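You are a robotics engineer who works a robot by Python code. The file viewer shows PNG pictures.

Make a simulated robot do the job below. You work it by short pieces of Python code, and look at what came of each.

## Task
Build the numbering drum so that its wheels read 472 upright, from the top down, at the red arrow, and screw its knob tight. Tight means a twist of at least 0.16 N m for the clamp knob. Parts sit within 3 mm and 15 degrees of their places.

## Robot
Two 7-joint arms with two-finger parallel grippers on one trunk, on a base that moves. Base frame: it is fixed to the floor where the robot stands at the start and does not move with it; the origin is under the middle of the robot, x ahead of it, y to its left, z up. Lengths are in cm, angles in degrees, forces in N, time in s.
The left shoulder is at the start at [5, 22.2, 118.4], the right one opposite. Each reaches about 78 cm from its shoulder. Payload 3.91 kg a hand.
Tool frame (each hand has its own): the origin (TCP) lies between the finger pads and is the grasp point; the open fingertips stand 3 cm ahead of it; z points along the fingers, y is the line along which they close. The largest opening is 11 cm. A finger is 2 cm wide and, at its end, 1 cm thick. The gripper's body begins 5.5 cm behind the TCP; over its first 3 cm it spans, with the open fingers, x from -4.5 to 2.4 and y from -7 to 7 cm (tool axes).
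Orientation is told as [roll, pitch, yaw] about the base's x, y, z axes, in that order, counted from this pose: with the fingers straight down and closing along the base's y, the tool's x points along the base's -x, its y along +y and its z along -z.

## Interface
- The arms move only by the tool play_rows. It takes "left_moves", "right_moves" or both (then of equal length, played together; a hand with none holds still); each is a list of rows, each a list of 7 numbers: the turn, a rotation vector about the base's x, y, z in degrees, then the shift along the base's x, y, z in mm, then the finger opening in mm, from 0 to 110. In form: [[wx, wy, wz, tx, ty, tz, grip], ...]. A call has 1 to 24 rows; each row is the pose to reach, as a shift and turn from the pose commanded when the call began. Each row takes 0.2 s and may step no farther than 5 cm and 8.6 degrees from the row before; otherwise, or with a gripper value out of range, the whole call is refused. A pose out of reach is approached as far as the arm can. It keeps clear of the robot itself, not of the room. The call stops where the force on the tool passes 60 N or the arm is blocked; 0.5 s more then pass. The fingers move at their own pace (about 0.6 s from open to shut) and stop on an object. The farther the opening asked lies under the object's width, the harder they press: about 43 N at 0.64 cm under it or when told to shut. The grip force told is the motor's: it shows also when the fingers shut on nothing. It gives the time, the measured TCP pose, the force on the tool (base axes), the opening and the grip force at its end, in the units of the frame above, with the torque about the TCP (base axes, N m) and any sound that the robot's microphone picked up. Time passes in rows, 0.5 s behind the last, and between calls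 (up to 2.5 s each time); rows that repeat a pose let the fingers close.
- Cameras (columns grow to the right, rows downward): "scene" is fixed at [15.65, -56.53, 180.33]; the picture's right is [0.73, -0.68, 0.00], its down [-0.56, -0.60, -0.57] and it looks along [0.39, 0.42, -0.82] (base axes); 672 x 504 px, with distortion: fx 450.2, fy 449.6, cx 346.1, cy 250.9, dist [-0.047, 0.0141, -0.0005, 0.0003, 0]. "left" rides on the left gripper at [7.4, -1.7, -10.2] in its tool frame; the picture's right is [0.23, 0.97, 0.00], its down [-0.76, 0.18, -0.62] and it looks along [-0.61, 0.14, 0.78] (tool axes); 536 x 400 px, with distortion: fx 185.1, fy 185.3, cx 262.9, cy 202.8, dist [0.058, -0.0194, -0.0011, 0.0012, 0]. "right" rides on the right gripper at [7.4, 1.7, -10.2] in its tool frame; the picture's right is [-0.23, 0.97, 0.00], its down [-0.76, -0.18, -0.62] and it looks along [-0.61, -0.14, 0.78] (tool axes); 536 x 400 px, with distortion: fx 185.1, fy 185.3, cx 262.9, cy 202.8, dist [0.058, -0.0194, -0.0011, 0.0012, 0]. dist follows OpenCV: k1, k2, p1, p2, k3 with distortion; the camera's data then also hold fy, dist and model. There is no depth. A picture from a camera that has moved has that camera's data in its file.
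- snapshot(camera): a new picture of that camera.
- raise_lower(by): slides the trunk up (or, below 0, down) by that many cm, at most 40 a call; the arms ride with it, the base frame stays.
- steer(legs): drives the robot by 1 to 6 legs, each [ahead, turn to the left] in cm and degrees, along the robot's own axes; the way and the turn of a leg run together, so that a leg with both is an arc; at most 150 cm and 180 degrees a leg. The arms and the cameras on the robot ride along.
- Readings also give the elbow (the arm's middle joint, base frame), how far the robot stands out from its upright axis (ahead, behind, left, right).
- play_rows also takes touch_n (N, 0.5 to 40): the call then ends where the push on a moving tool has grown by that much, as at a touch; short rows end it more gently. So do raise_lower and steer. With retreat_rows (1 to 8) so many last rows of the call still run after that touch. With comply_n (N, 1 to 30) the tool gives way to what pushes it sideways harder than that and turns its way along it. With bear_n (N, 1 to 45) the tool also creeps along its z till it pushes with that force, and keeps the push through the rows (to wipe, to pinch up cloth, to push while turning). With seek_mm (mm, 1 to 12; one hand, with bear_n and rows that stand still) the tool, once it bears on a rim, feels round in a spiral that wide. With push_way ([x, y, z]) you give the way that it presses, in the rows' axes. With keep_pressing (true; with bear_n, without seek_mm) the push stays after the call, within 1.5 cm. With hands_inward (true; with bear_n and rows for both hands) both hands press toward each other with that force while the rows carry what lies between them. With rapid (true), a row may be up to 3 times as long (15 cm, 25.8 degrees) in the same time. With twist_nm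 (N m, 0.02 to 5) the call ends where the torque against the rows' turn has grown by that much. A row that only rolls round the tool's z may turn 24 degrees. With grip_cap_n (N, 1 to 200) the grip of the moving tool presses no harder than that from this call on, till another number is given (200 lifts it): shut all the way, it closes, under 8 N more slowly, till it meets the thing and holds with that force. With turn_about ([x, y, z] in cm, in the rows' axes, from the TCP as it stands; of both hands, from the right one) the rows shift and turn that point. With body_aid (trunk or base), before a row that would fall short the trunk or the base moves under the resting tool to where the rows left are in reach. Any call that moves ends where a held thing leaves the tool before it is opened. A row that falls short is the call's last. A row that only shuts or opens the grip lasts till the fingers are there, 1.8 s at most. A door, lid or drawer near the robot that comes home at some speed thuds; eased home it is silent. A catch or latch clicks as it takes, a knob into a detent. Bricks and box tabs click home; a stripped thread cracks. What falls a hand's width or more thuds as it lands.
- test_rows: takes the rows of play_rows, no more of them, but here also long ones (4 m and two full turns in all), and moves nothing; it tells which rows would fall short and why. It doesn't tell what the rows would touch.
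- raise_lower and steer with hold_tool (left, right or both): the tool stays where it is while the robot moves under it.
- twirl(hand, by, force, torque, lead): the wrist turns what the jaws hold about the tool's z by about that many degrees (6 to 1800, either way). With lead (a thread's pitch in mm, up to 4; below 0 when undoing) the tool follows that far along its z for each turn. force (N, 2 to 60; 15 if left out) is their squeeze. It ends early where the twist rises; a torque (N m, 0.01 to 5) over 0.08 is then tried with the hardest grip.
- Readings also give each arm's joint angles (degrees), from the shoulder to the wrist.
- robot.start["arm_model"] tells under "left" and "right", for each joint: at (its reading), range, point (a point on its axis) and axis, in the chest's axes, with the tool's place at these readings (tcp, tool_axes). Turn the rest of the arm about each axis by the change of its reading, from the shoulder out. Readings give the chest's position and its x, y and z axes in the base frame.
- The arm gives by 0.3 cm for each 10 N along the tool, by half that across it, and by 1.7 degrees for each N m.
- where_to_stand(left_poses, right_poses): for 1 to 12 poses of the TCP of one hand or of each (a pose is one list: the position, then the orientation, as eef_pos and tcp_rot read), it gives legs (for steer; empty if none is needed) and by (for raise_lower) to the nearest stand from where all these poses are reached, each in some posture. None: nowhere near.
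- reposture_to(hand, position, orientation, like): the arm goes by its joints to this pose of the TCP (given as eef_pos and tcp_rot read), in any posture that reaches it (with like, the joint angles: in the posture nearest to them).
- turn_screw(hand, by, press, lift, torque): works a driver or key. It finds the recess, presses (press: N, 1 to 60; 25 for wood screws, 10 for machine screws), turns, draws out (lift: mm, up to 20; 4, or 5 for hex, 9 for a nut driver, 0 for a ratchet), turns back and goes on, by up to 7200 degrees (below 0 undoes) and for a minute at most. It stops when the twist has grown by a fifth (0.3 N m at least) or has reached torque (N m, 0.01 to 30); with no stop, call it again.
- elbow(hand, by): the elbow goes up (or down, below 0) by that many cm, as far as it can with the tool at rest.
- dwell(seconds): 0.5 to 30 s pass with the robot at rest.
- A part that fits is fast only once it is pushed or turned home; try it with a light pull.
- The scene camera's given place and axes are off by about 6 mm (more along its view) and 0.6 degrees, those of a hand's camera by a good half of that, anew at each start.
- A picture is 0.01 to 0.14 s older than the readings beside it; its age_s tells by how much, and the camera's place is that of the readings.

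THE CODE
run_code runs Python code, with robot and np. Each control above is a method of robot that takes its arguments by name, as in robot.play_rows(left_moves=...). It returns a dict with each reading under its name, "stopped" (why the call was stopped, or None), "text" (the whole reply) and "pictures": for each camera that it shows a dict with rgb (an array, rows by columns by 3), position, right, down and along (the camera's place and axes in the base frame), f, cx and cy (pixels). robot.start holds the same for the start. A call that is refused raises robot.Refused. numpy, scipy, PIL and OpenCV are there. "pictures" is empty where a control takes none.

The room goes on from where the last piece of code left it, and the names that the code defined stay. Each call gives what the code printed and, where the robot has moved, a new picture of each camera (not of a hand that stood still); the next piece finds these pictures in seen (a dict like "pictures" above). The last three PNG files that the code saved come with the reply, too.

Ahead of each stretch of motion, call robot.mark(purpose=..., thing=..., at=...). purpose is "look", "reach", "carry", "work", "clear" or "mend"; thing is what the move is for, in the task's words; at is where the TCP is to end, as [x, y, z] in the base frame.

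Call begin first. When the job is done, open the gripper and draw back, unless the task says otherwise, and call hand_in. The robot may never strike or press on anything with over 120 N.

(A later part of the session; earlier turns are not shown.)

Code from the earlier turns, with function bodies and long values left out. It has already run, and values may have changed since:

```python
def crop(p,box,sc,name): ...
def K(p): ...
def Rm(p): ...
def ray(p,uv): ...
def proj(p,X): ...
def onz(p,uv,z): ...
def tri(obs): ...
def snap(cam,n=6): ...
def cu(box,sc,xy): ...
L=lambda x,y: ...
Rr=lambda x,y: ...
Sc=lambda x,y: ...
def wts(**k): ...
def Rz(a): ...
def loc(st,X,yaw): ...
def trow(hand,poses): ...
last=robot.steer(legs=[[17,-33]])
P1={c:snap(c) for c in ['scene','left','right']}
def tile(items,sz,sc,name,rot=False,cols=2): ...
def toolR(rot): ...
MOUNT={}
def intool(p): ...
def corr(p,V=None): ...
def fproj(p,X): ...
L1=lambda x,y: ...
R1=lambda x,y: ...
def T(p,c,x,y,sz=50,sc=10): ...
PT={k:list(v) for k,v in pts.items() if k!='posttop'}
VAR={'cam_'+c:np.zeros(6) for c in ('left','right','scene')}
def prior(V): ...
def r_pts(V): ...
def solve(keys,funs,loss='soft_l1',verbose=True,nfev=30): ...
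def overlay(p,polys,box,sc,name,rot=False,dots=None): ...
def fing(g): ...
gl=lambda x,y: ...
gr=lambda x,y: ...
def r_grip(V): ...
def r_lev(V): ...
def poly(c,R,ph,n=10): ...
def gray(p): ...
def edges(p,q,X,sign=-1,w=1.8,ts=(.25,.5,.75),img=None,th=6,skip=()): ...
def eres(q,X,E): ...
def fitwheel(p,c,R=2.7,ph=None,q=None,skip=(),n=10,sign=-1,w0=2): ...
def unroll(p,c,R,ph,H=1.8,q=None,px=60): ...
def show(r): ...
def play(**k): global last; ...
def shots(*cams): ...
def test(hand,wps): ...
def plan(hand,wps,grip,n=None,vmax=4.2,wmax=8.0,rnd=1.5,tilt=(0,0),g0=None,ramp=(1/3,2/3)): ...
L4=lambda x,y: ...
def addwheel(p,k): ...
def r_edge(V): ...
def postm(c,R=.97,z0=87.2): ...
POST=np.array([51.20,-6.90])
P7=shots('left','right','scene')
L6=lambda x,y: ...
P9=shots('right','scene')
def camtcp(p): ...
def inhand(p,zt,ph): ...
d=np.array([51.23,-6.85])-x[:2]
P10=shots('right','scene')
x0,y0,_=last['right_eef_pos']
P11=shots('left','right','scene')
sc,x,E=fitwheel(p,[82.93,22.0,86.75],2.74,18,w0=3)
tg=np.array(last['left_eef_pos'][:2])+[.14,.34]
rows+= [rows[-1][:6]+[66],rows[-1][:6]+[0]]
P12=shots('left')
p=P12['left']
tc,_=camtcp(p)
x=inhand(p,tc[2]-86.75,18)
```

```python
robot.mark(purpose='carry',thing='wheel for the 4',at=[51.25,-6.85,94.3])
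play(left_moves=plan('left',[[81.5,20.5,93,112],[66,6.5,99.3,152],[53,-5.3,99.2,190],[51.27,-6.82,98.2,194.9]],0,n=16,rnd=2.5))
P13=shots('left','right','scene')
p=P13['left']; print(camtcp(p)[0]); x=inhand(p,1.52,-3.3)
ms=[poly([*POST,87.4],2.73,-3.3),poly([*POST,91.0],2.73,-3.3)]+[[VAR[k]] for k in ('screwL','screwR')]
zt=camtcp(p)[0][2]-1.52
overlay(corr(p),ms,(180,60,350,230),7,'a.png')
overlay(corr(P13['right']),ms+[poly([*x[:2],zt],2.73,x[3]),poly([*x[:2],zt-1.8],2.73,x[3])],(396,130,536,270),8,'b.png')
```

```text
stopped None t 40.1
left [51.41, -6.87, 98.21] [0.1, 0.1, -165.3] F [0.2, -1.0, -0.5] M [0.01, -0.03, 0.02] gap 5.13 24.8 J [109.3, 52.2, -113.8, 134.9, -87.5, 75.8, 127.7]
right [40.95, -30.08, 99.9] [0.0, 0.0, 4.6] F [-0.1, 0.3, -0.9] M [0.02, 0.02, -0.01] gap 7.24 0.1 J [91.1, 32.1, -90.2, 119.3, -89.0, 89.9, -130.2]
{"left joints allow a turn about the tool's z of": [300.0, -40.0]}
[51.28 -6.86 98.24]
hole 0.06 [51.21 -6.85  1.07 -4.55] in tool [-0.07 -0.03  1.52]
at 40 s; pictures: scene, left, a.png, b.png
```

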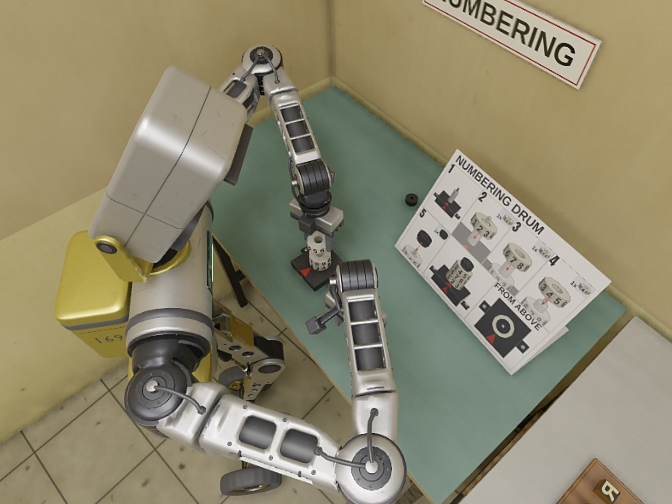

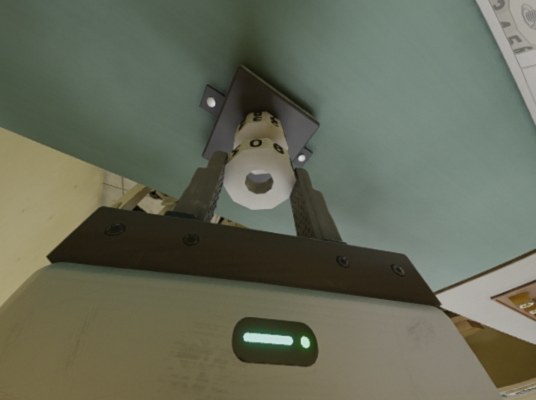

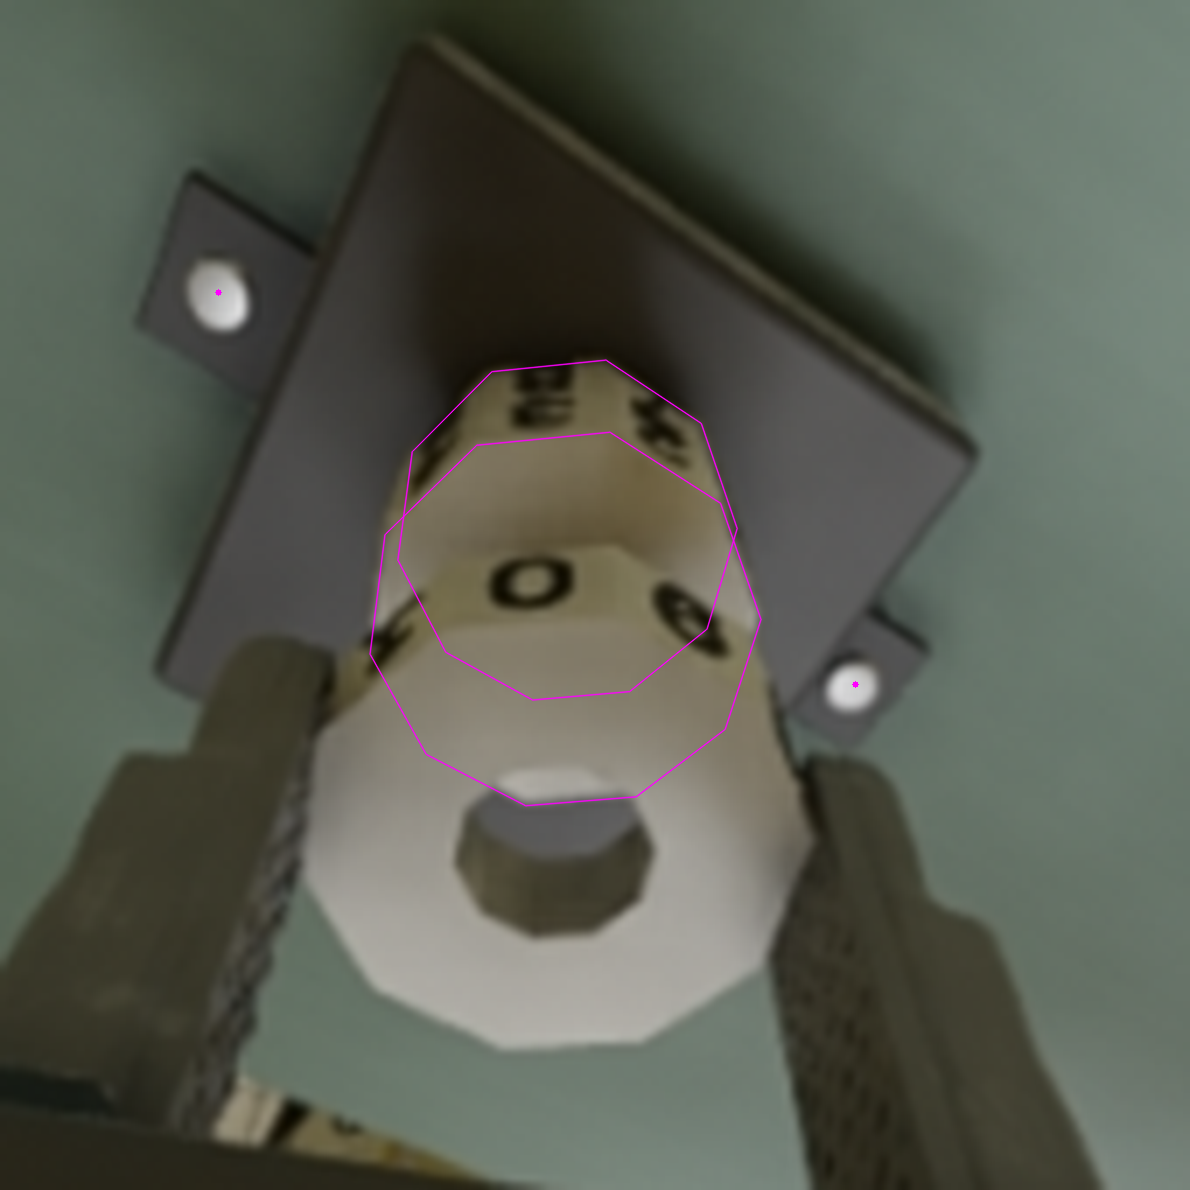

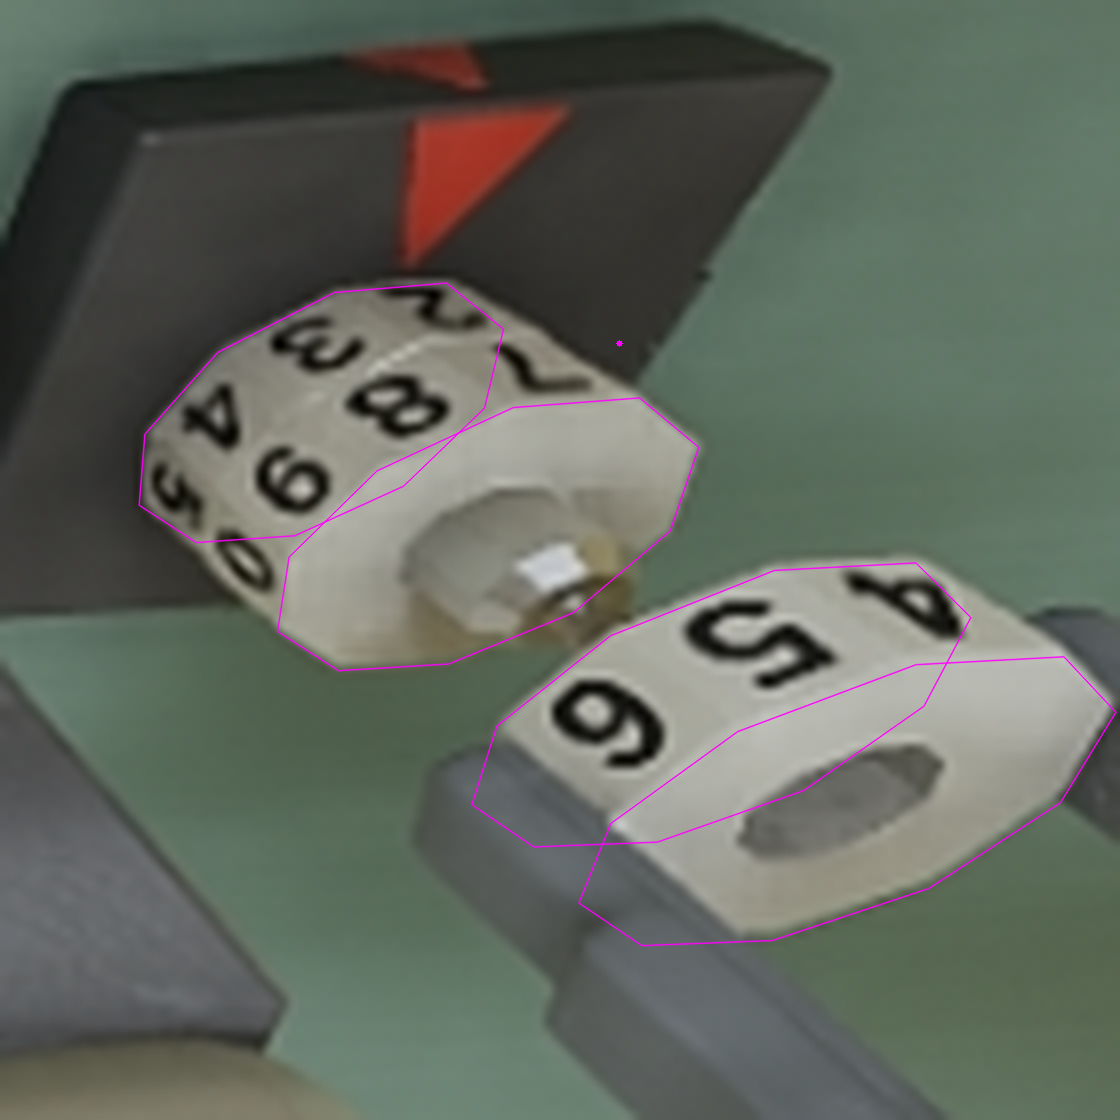

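```python
tg=np.array(last['left_eef_pos'][:2])+[-.04,-.04]
play(left_moves=plan('left',[[*tg,97.3,195.3],[*tg,94.0,195.3]],0,n=9,rnd=0),touch_n=7)
P14=shots('left','right')
crop(P14['left'],(180,60,350,230),6,'a.png')
overlay(corr(P14['right']),[poly([*POST,92.8],2.73,-3.3)],(396,130,536,270),8,'b.png')
crop(P14['scene'],(370,140,480,260),9,'c.png')
```

```text
stopped stopped in row 9 (left hand): the force on the tool changed by as much as was asked; the commanded pose now lies on the row's line, as far along as the tool got t 42.8
left [51.31, -6.87, 94.29] [0.0, 0.2, -164.9] F [0.5, 0.1, 0.5] M [0.01, -0.01, 0.01] gap 5.13 24.4 J [103.4, 50.9, -116.9, 133.8, -95.3, 72.4, 129.8]
right [40.94, -30.09, 99.89] [0.0, 0.0, 4.6] F [-0.5, 1.0, 0.3] M [-0.01, 0.04, 0.01] gap 7.24 0.0 J [91.1, 32.2, -90.2, 119.3, -89.0, 89.9, -130.2]
{"left joints allow a turn about the tool's z of": [300.0, -40.0], 'stopped in row 9 (left hand)': "the force on the tool changed by as much as was asked; the commanded pose now lies on the row's line, as far along as the tool got"}
Traceback (most recent call last):
  File "code29", line 7, in <module>
    crop(P14['scene'],(370,140,480,260),9,'c.png')
         ~~~^^^^^^^^^
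KeyError: 'scene'
at 43 s; pictures: scene, left, a.png, b.png
```

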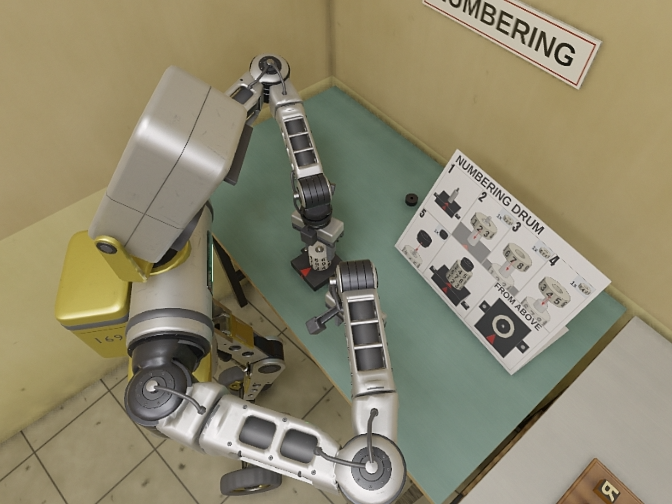

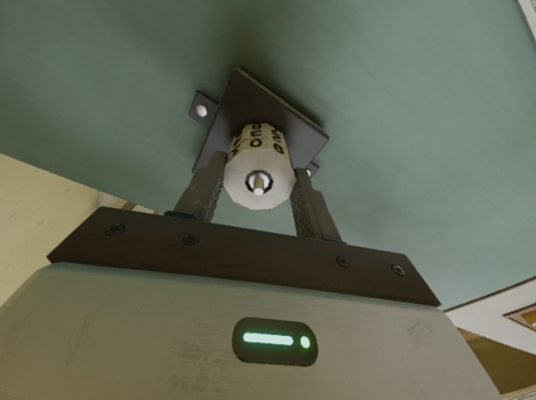

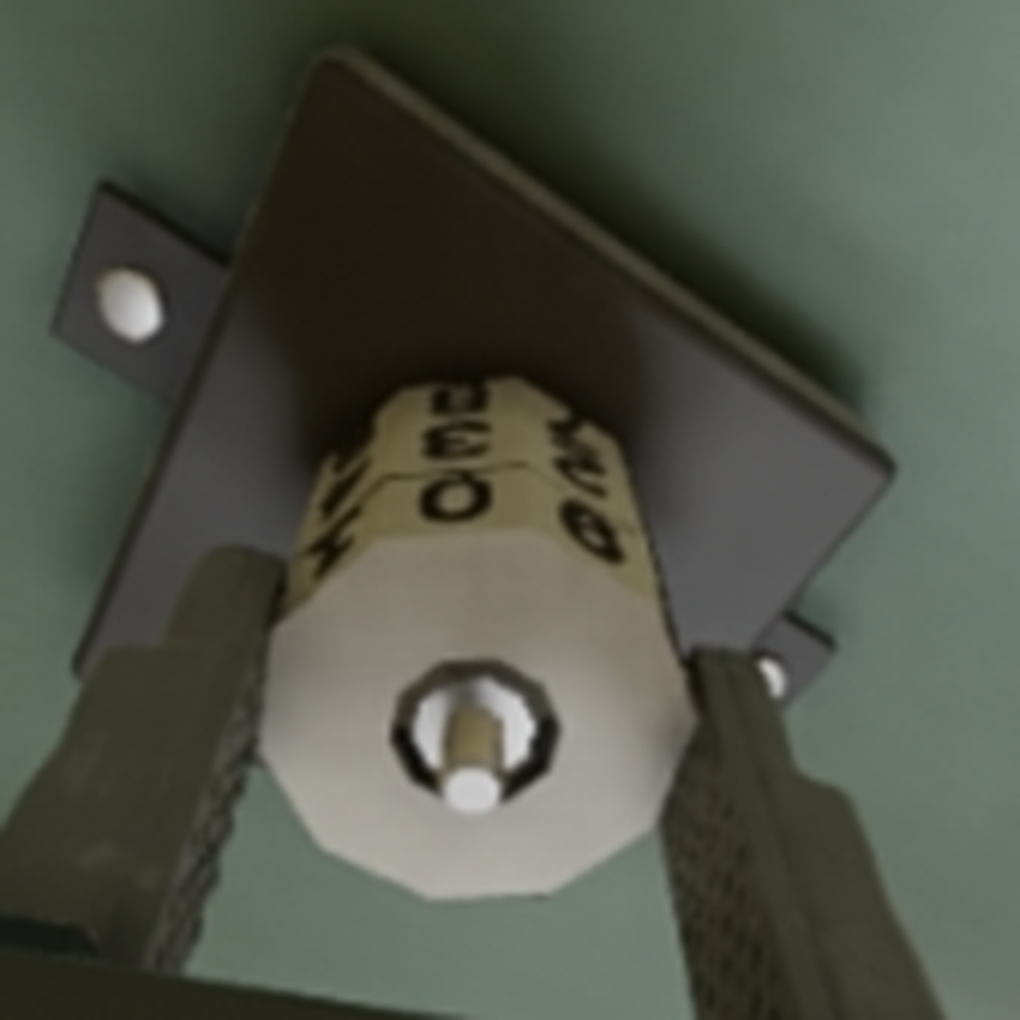

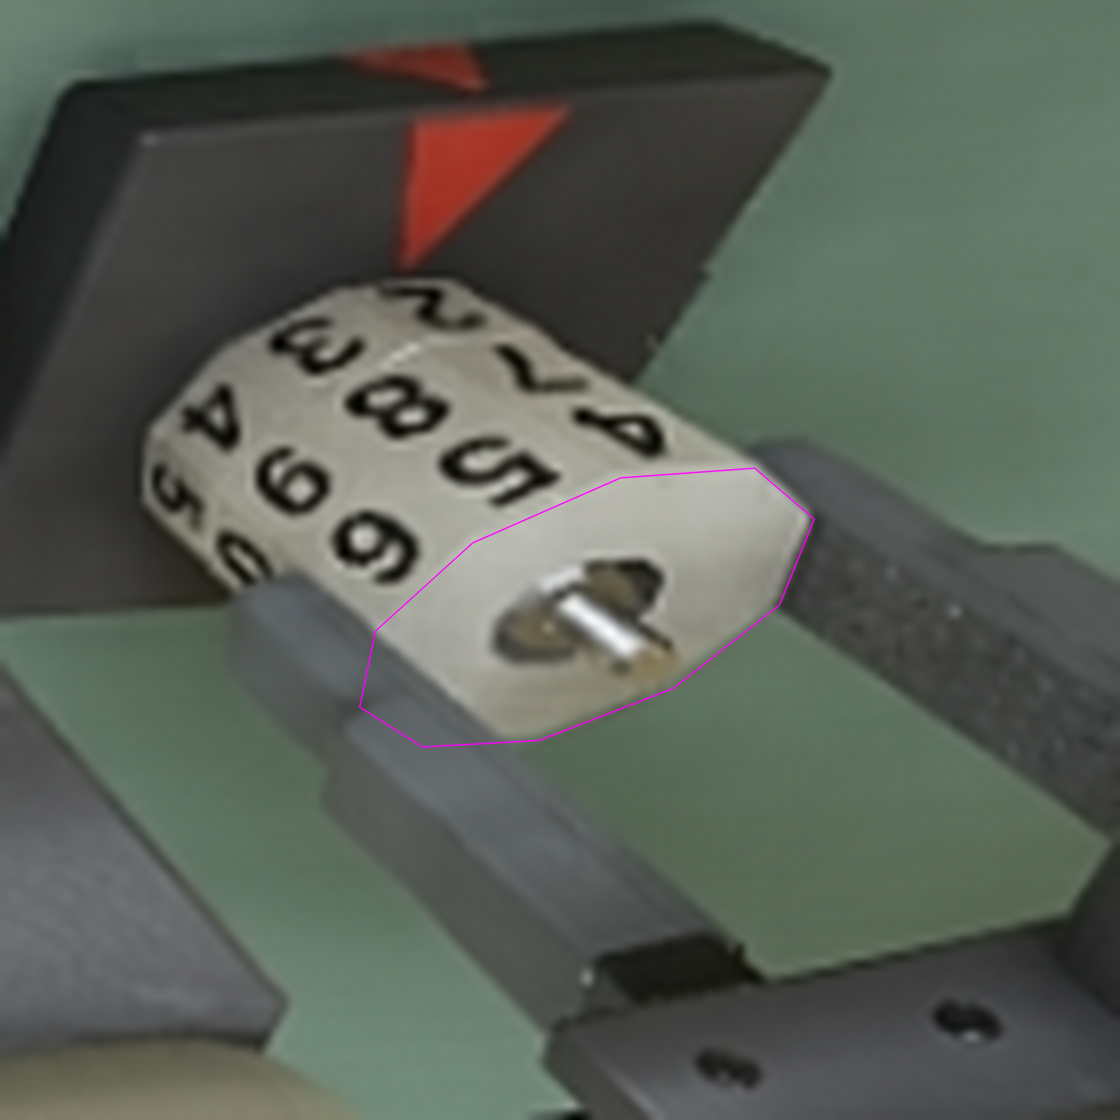

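```python
qs=corr(P13['scene']); ql=corr(P1['left']); qr=corr(P1['right'])
print('BL',tri([(qs,cu((385,140),5,(48,530))),(ql,gl(962,184)),(qr,gr(1507,165))]))
for z in (105,110,113,116): print(onz(qs,cu((385,140),5,(360,43)),z),onz(qs,cu((385,140),5,(1133,710)),z))
print(onz(qs,cu((385,140),5,(635,1178)),85),onz(qs,cu((385,140),5,(920,947)),85))
# left edge as the meeting of two planes
def plane(q,a,b):
    o,d1=ray(q,a);_,d2=ray(q,b);n=np.cross(d1,d2);return o,n/np.linalg.norm(n)
o,n=plane(qr,(435,157),(490,215)); oo,d=ray(qs,cu((385,140),5,(360,43))); print('TL',oo+d*((o-oo)@n)/(d@n))
o,n=plane(ql,gl(962,184),gl(1028,530)); print('TL',oo+d*((o-oo)@n)/(d@n))
print(VAR['knob'])
for yaw in (250,262):
    test('left',[[51.3,-6.9,99,195],[66,-3,99,225],[78,-5.5,96,yaw],[83.6,-8,93,yaw],[83.6,-8,88.3,yaw],[82,-7,94,yaw],[66,-4,99,235],[51.2,-6.9,98.5,225]])
crop(P13['scene'],(280,150,400,290),9,'a.png')
crop(P7['scene'],(300,50,390,170),9,'b.png')
```

```text
BL (array([ 69.29, -15.31,  85.48]), [0.06, 0.04, 0.06])
[ 90.58 -13.89 105.  ] [ 83.64 -59.33 105.  ]
[ 85.61 -16.7  110.  ] [ 79.12 -59.16 110.  ]
[ 82.63 -18.38 113.  ] [ 76.41 -59.06 113.  ]
[ 79.65 -20.06 116.  ] [ 73.7  -58.96 116.  ]
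[ 63.39 -57.    85.  ] [ 82.37 -59.62  85.  ]
TL [ 84.14 -17.53 111.48]
TL [ 84.27 -17.45 111.35]
[83.6  -8.03 87.14]
every row is in reach
every row is in reach
at 43 s; pictures: scene, a.png, b.png
```

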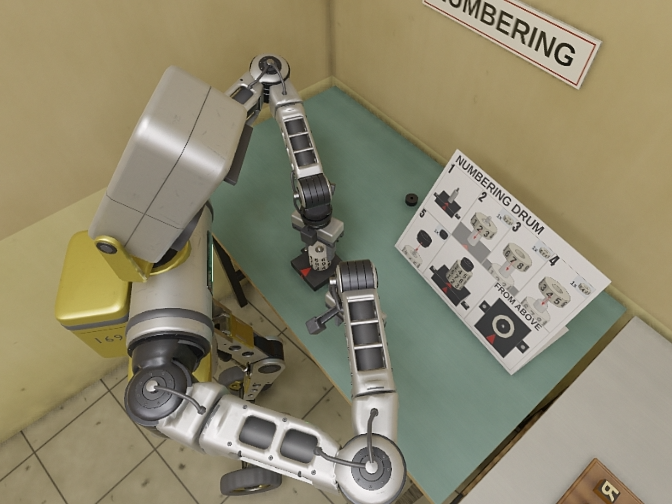

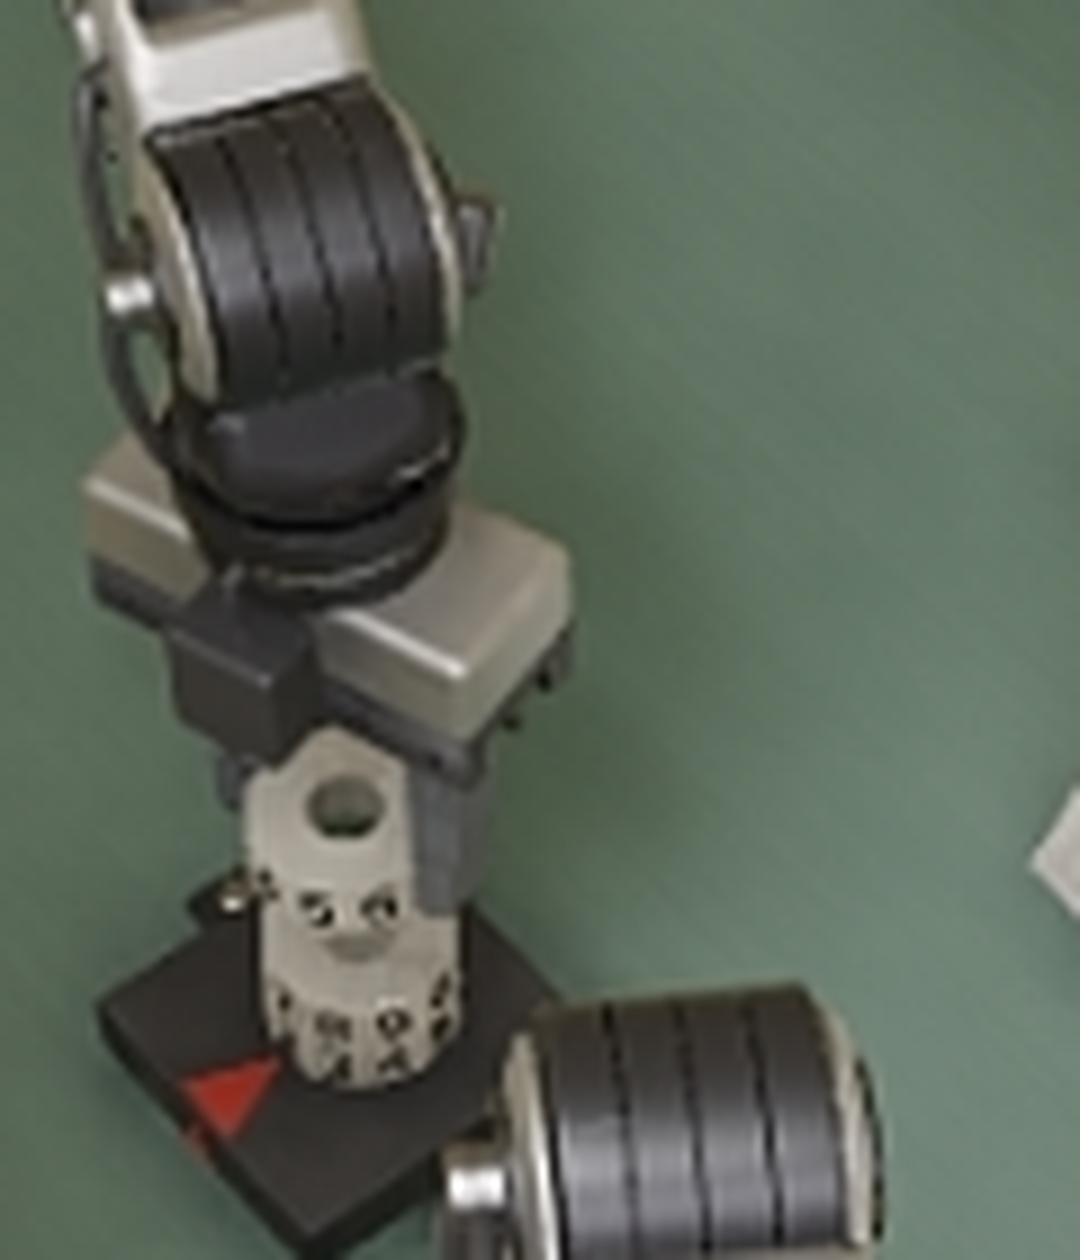

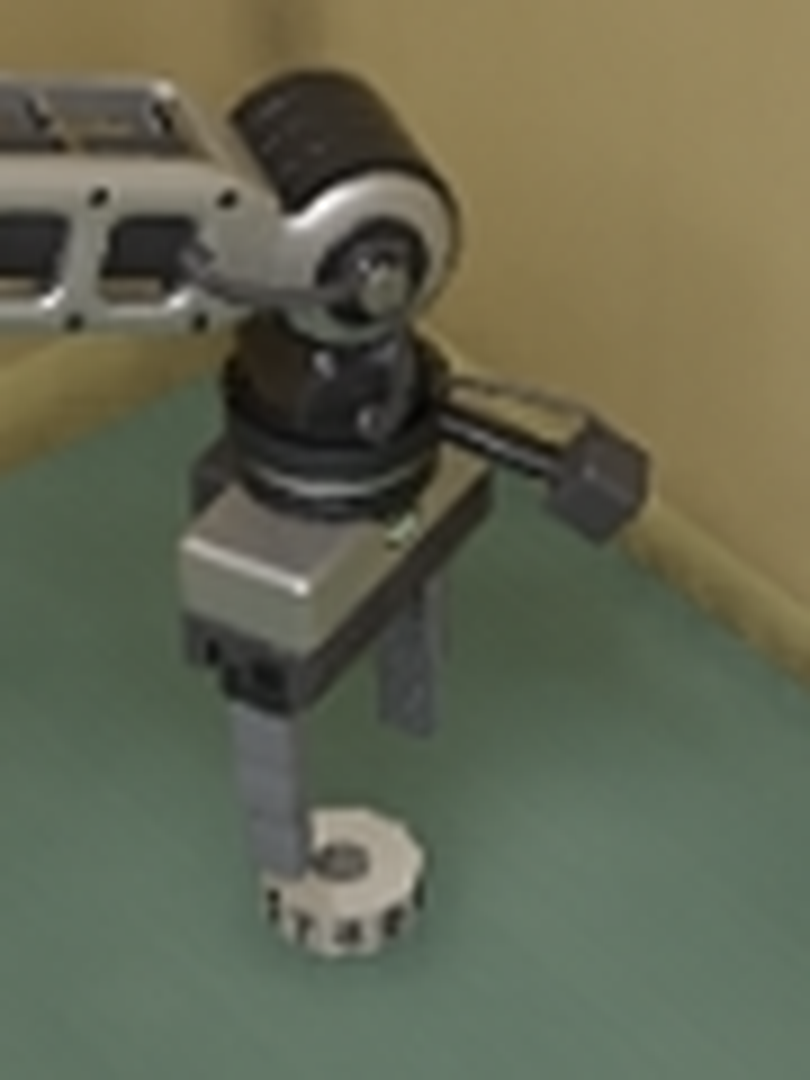

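```python
x0,y0,_=last['left_eef_pos']
robot.mark(purpose='clear',thing='wheel for the 4',at=[x0,y0,98.7])
play(left_moves=[[0,0,0,0,0,0,70]]+plan('left',[[x0,y0,98.7,195]],70,n=4))
P15=shots('left','right')
robot.mark(purpose='reach',thing='clamp knob',at=[83.6,-8,88.3])
play(left_moves=plan('left',[[66,-4,99,220],[83.6,-8,92.5,240]],56,g0=70,n=12,rnd=4))
P16=shots('left','right','scene')
crop(P16['left'],(222,110,302,190),12,'a.png'); crop(P16['right'],(396,130,536,270),7,'b.png'); crop(P15['left'],(210,90,310,190),9,'c.png')
```

```text
stopped None t 44.4
left [51.28, -6.76, 98.76] [0.1, 0.1, -164.9] F [0.5, 0.2, -0.2] M [0.02, 0.01, 0.01] gap 7.03 0.0 J [108.7, 52.6, -111.9, 135.0, -86.8, 77.2, 128.0]
right [40.95, -30.09, 99.89] [0.0, 0.0, 4.6] F [1.1, 0.2, 0.4] M [-0.01, 0.01, 0.01] gap 7.24 0.1 J [91.1, 32.2, -90.2, 119.3, -89.0, 89.9, -130.2]
{"left joints allow a turn about the tool's z of": [300.0, -40.0]}
stopped None t 47.3
left [83.69, -8.09, 92.45] [0.0, -0.5, -119.9] F [0.0, 0.2, 0.0] M [0.0, 0.01, 0.01] gap 5.62 0.0 J [90.7, 34.1, -111.0, 46.8, -74.6, 75.5, 103.5]
right [40.95, -30.09, 99.9] [0.0, 0.0, 4.6] F [0.1, 0.6, -0.7] M [-0.01, -0.06, 0.0] gap 7.24 0.1 J [91.0, 32.1, -90.3, 119.4, -89.2, 89.8, -130.2]
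{"left joints allow a turn about the tool's z of": [270.0, -70.0]}
at 47 s; pictures: scene, left, a.png, b.png, c.png
```

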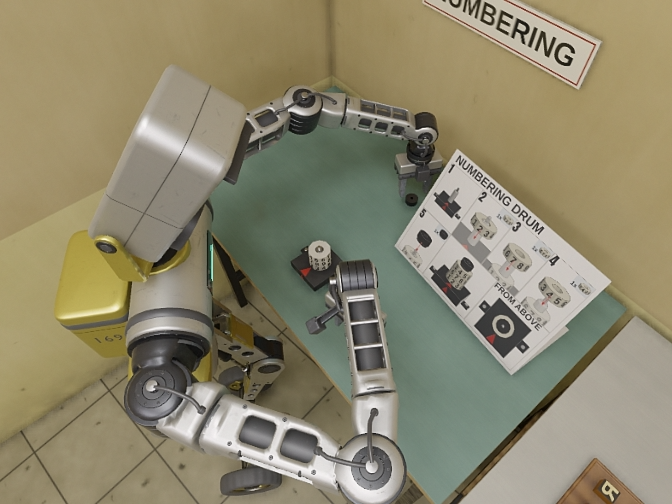

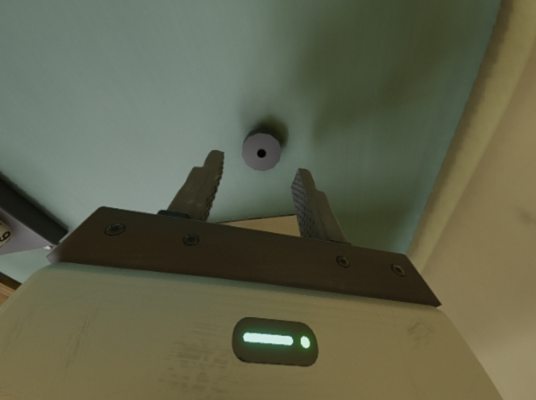

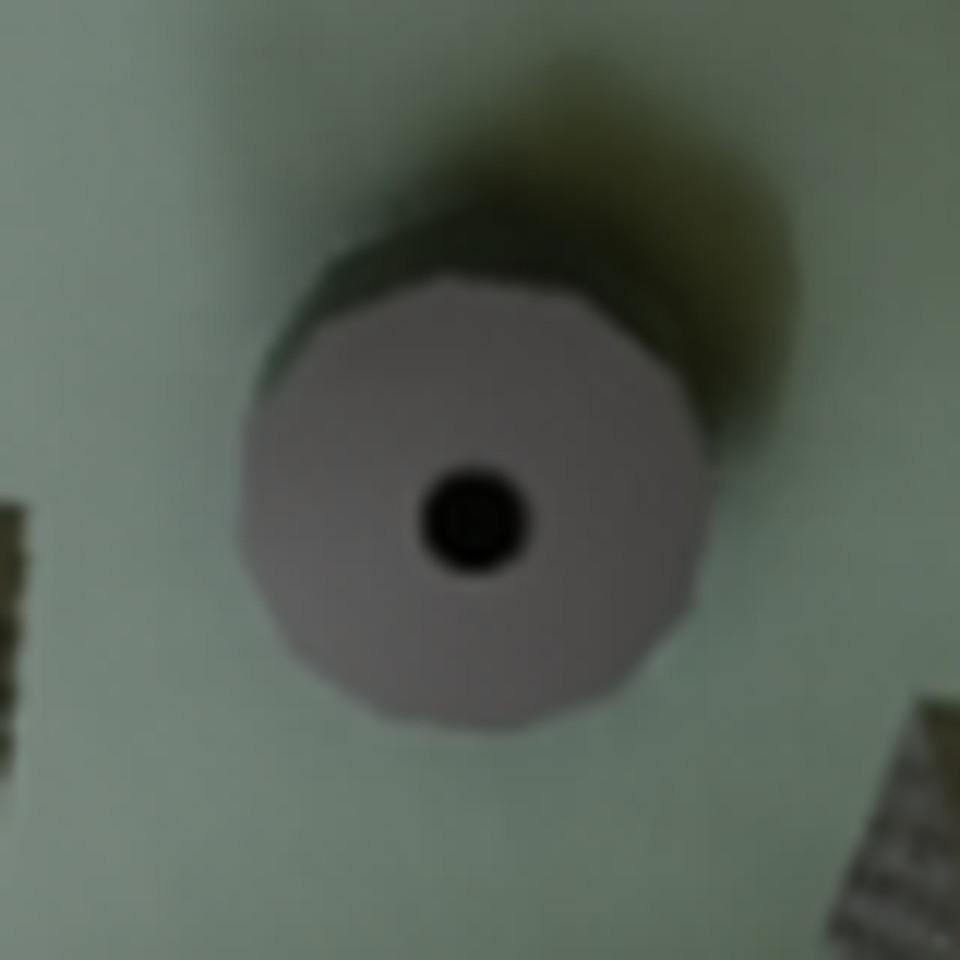

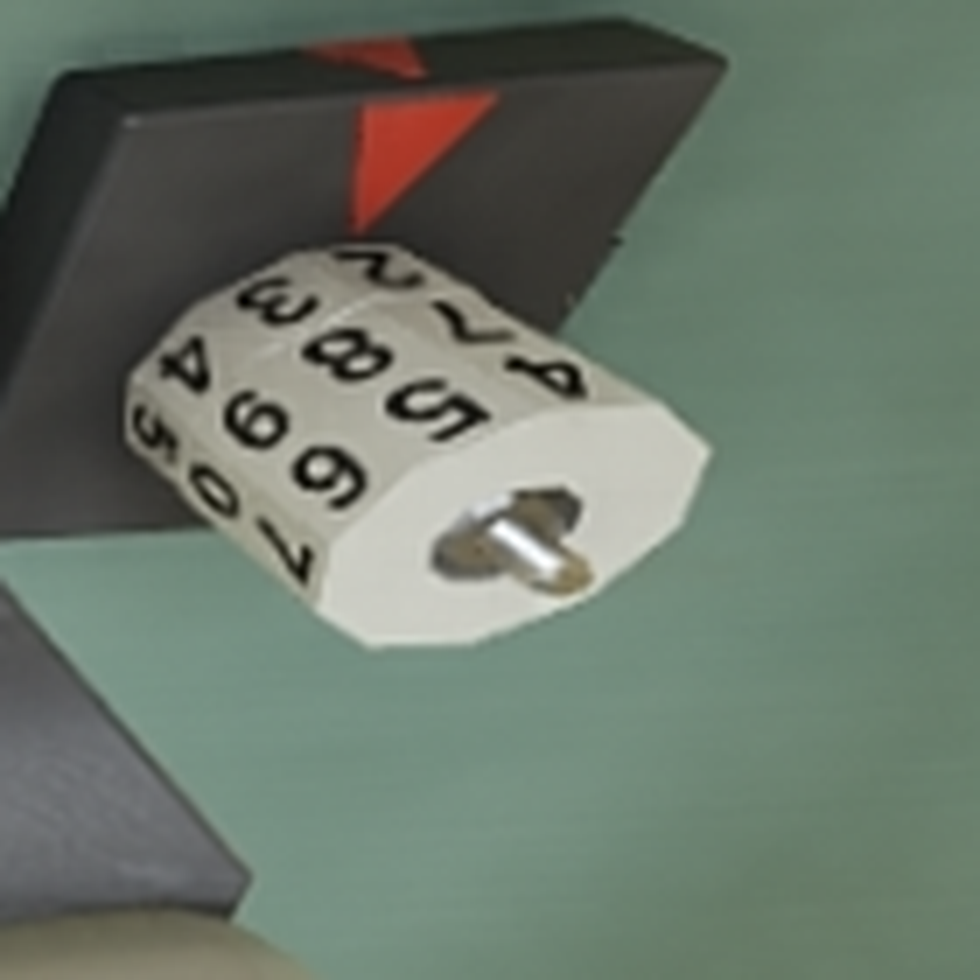

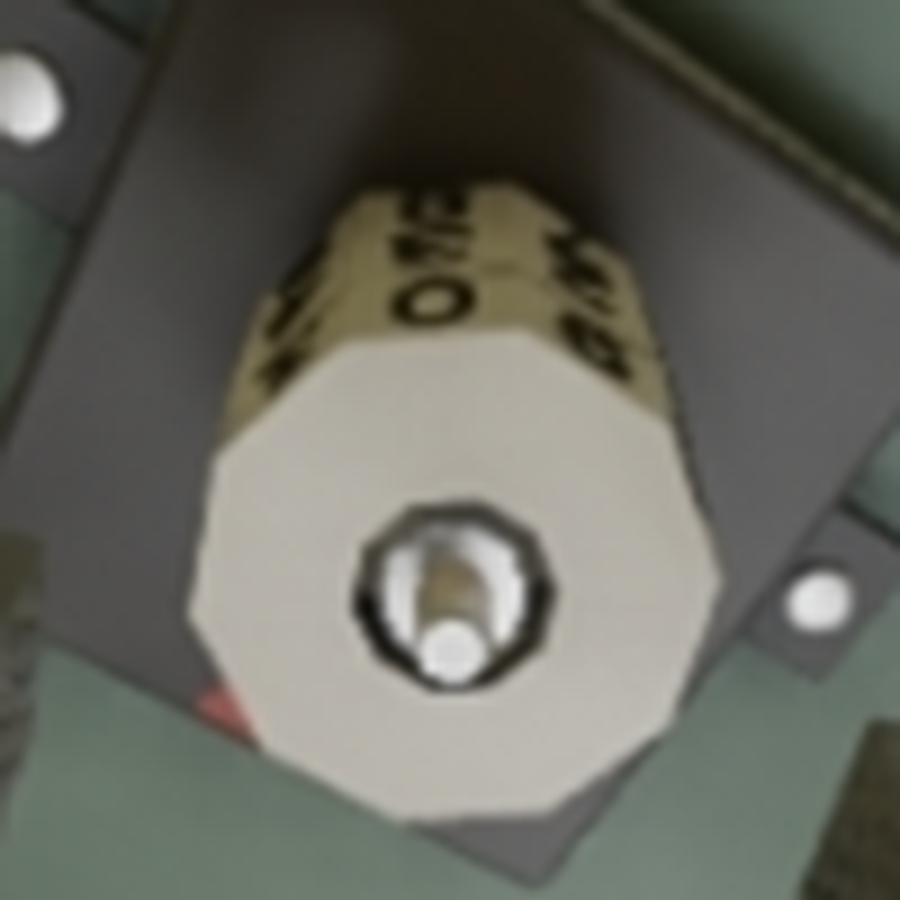

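```python
p=P16['left']; q=corr(p)
ob=[(corr(pp),uv) for pp,uv in PT['knob']]+[(q,cu((222,110),12,(474,521)))]
print(tri(ob),tri(ob[1:]),camtcp(p)[0])
vs=[(445,273),(578,293),(678,375),(715,485),(694,605),(617,693),(507,735),(385,718),(289,652),(238,548),(245,425),(323,323)]
for z in (86.75,86.95,87.15):
    V=np.array([onz(q,cu((222,110),12,v),z) for v in vs]); c=V.mean(0)
    print(z,c,onz(q,ob[-1][1],z),np.linalg.norm(V-c,axis=1).mean(),np.degrees(np.arctan2(*(V-c)[:,[1,0]].T))%30)
print('hole dia',np.linalg.norm(onz(q,cu((222,110),12,(419,521)),86.9)-onz(q,cu((222,110),12,(529,521)),86.9)))
q15=corr(P15['left']); st=[(q15,cu((210,90),9,(453,653))),(corr(P16['right']),cu((396,130),7,(566,576))),(corr(P14['left']),cu((180,60),6,(472,790)))]
print('stud',tri(st),np.linalg.norm(onz(q15,cu((210,90),9,(420,653)),94)-onz(q15,cu((210,90),9,(486,653)),94)))
V=np.array([onz(q,cu((222,110),12,v),86.85) for v in vs]); c=V.mean(0)
overlay(q,[V,V-[0,0,1.9]],(222,110,302,190),10,'a.png')
overlay(corr(P1['right']),[V,V-[0,0,1.9]],(470,155,510,195),20,'b.png')
```

```text
(array([83.86, -7.87, 86.86]), [0.05, 0.08, 0.05]) (array([83.89, -7.86, 86.89]), [0.06, 0.06]) [83.67 -8.13 92.44]
86.75 [83.86 -7.85 86.75] [83.84 -7.86 86.75] 1.803676513311795 [19.46 19.31 19.52 21.35 20.37 20.38 20.35 19.05 19.55 20.3  19.89 19.45]
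86.95 [83.89 -7.77 86.95] [83.87 -7.78 86.95] 1.7807132871499964 [19.46 19.31 19.52 21.35 20.37 20.38 20.35 19.05 19.55 20.3  19.89 19.45]
87.15 [83.92 -7.68 87.15] [83.9  -7.69 87.15] 1.7577500609881982 [19.46 19.31 19.52 21.35 20.37 20.38 20.35 19.05 19.55 20.3  19.89 19.45]
hole dia 0.8122360895235705
stud (array([51.11, -6.86, 93.84]), [0.08, 0.01, 0.1]) 0.6393175708324432
at 47 s; pictures: a.png, b.png
```

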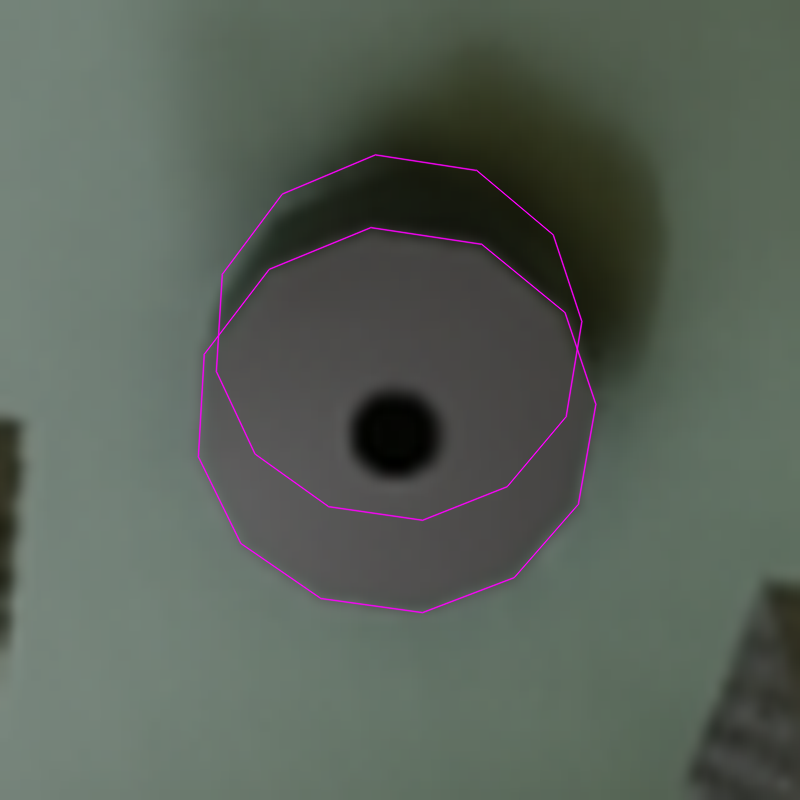

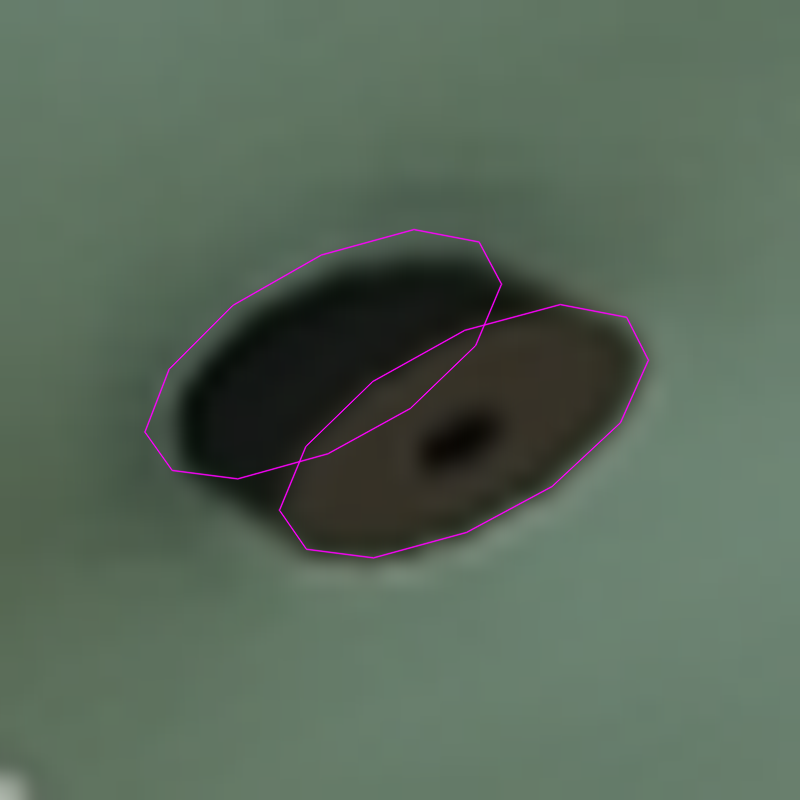

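```python
tg=np.array(last['left_eef_pos'][:2])+[.18,.28]
robot.mark(purpose='reach',thing='clamp knob',at=[*map(float,tg),88.38])
rows=plan('left',[[*tg,88.38,245]],48,n=5,g0=56)
rows+= [rows[-1][:6]+[48],rows[-1][:6]+[0]]
play(left_moves=rows,grip_cap_n=25)
P17=shots('left')
p=P17['left']; tc,_=camtcp(p); print(tc)
def dark(p,c,r=9):
    g=gray(p); x0,y0=int(c[0]),int(c[1]); w=g[y0-r:y0+r+1,x0-r:x0+r+1]; yy,xx=np.mgrid[y0-r:y0+r+1,x0-r:x0+r+1]
    bg=np.median(np.r_[w[0],w[-1],w[:,0],w[:,-1]]); m=np.clip((bg*.8-w)/(bg*.8-w.min()-.2*bg),0,1); return np.array([(m*xx).sum(),(m*yy).sum()])/m.sum()
u=dark(p,fproj(corr(p),np.array([*tc[:2],86.75]))[0]); X=onz(corr(p),u,86.75); print(u,X,camtcp(p)[1].T@(X-tc))
overlay(corr(p),[poly(X,1.8,5,12),poly(X-[0,0,1.4],1.8,5,12),[X]],(215,130,305,220),10,'a.png')
```

```text
stopped None t 49.2
left [83.71, -7.85, 88.29] [0.1, 0.3, -115.0] F [0.4, 0.8, 0.8] M [0.02, -0.01, 0.02] gap 3.5 22.0 J [85.9, 32.2, -111.4, 43.1, -75.0, 71.6, 107.1]
right [40.95, -30.1, 99.89] [0.0, 0.0, 4.6] F [0.3, 0.4, 0.3] M [0.0, 0.01, 0.01] gap 7.24 0.0 J [91.0, 32.2, -90.3, 119.3, -89.2, 89.8, -130.2]
{'left_mean force': [-0.19, 0.32, 0.08], 'right_mean force': [0.12, -0.44, -0.09], "left joints allow a turn about the tool's z of": [280.0, -70.0]}
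[83.78 -7.93 88.38]
[259.19 180.62] [83.78 -7.93 86.75] [-0.01 -0.    1.63]
at 49 s; pictures: scene, left, a.png
```

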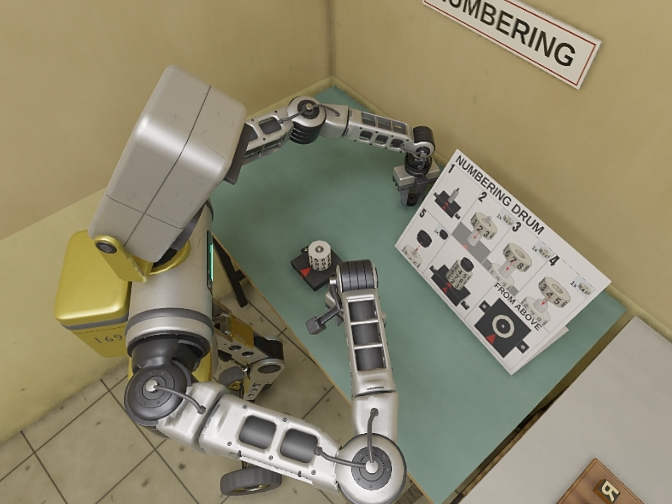

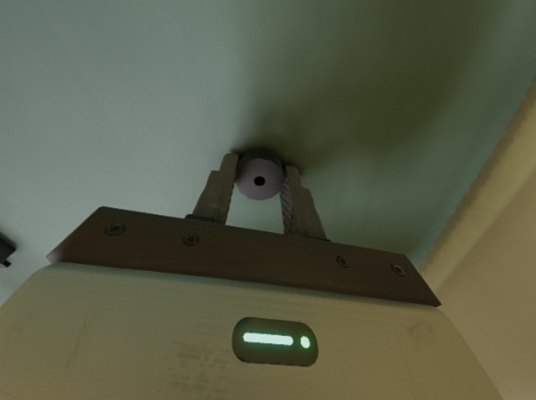

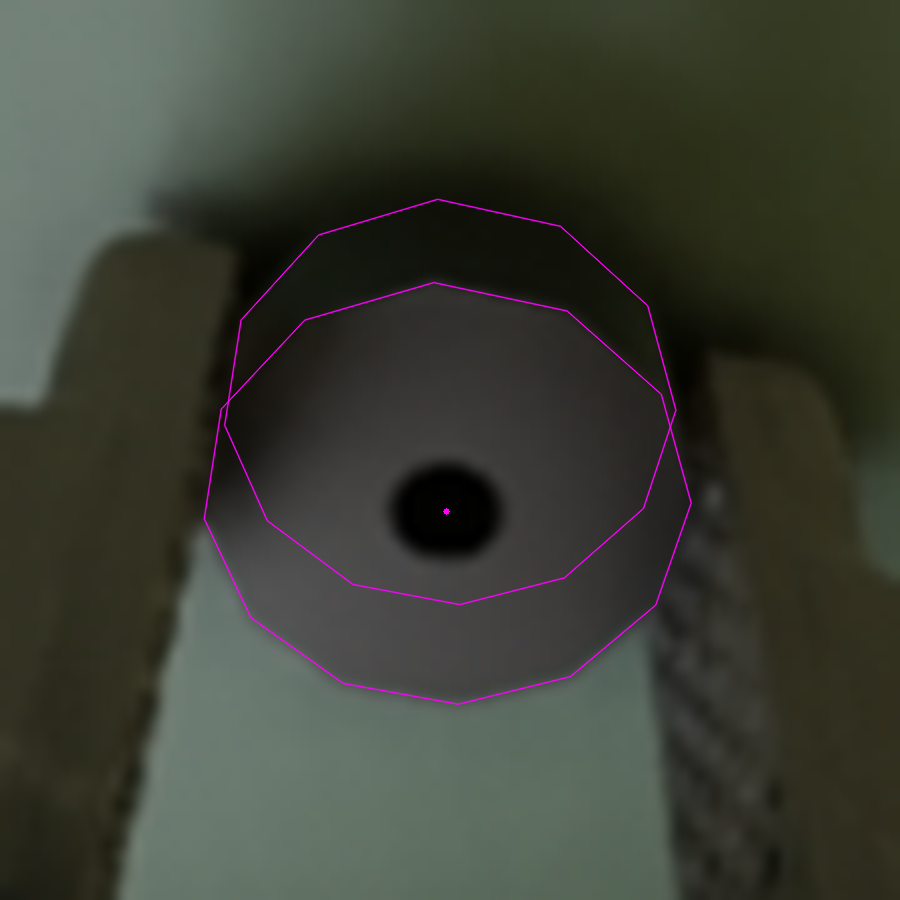

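```python
robot.mark(purpose='carry',thing='clamp knob',at=[51.2,-6.88,97.2])
tc=(camtcp(P17['left'])[0]+P17['left']['tcp'])/2; tg=np.array([51.17,-6.88])+(P17['left']['tcp']-tc)[:2]
play(left_moves=plan('left',[[82.7,-7.2,93,243],[67,-4.8,99.5,234],[53,-6.7,99.4,226],[*tg,98.2,225]],0,n=14,rnd=2.5))
P18=shots('left','right','scene')
p=P18['left']; tc,Rt=camtcp(p); q=corr(p)
u=dark(p,(259,181)); X=onz(q,u,tc[2]-1.63); print(tc,u,X)
ms=[poly([*POST,87.4],2.73,-3.3),poly([*POST,92.8],2.73,-3.3)]+[[VAR[k]] for k in ('screwL','screwR')]
kn=[poly(X,1.8,15,12),poly(X-[0,0,1.4],1.8,15,12),[X]]
overlay(q,ms+kn,(190,70,340,220),7,'a.png')
overlay(corr(P18['right']),ms+kn,(416,150,536,270),9,'b.png')
```

```text
stopped None t 52.5
left [51.24, -6.74, 98.24] [0.1, -0.3, -134.7] F [0.2, 0.2, -0.4] M [0.01, 0.02, 0.01] gap 3.49 22.5 J [109.9, 52.4, -114.2, 135.1, -87.0, 75.4, 157.9]
right [40.95, -30.09, 99.9] [0.0, 0.0, 4.6] F [1.1, 0.1, -1.3] M [0.02, -0.03, -0.03] gap 7.24 0.1 J [91.1, 32.1, -90.2, 119.3, -89.0, 90.0, -130.2]
{"left joints allow a turn about the tool's z of": [330.0, -10.0]}
[51.25 -6.9  98.26] [259.43 179.74] [51.29 -6.86 96.63]
at 52 s; pictures: scene, left, a.png, b.png
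```

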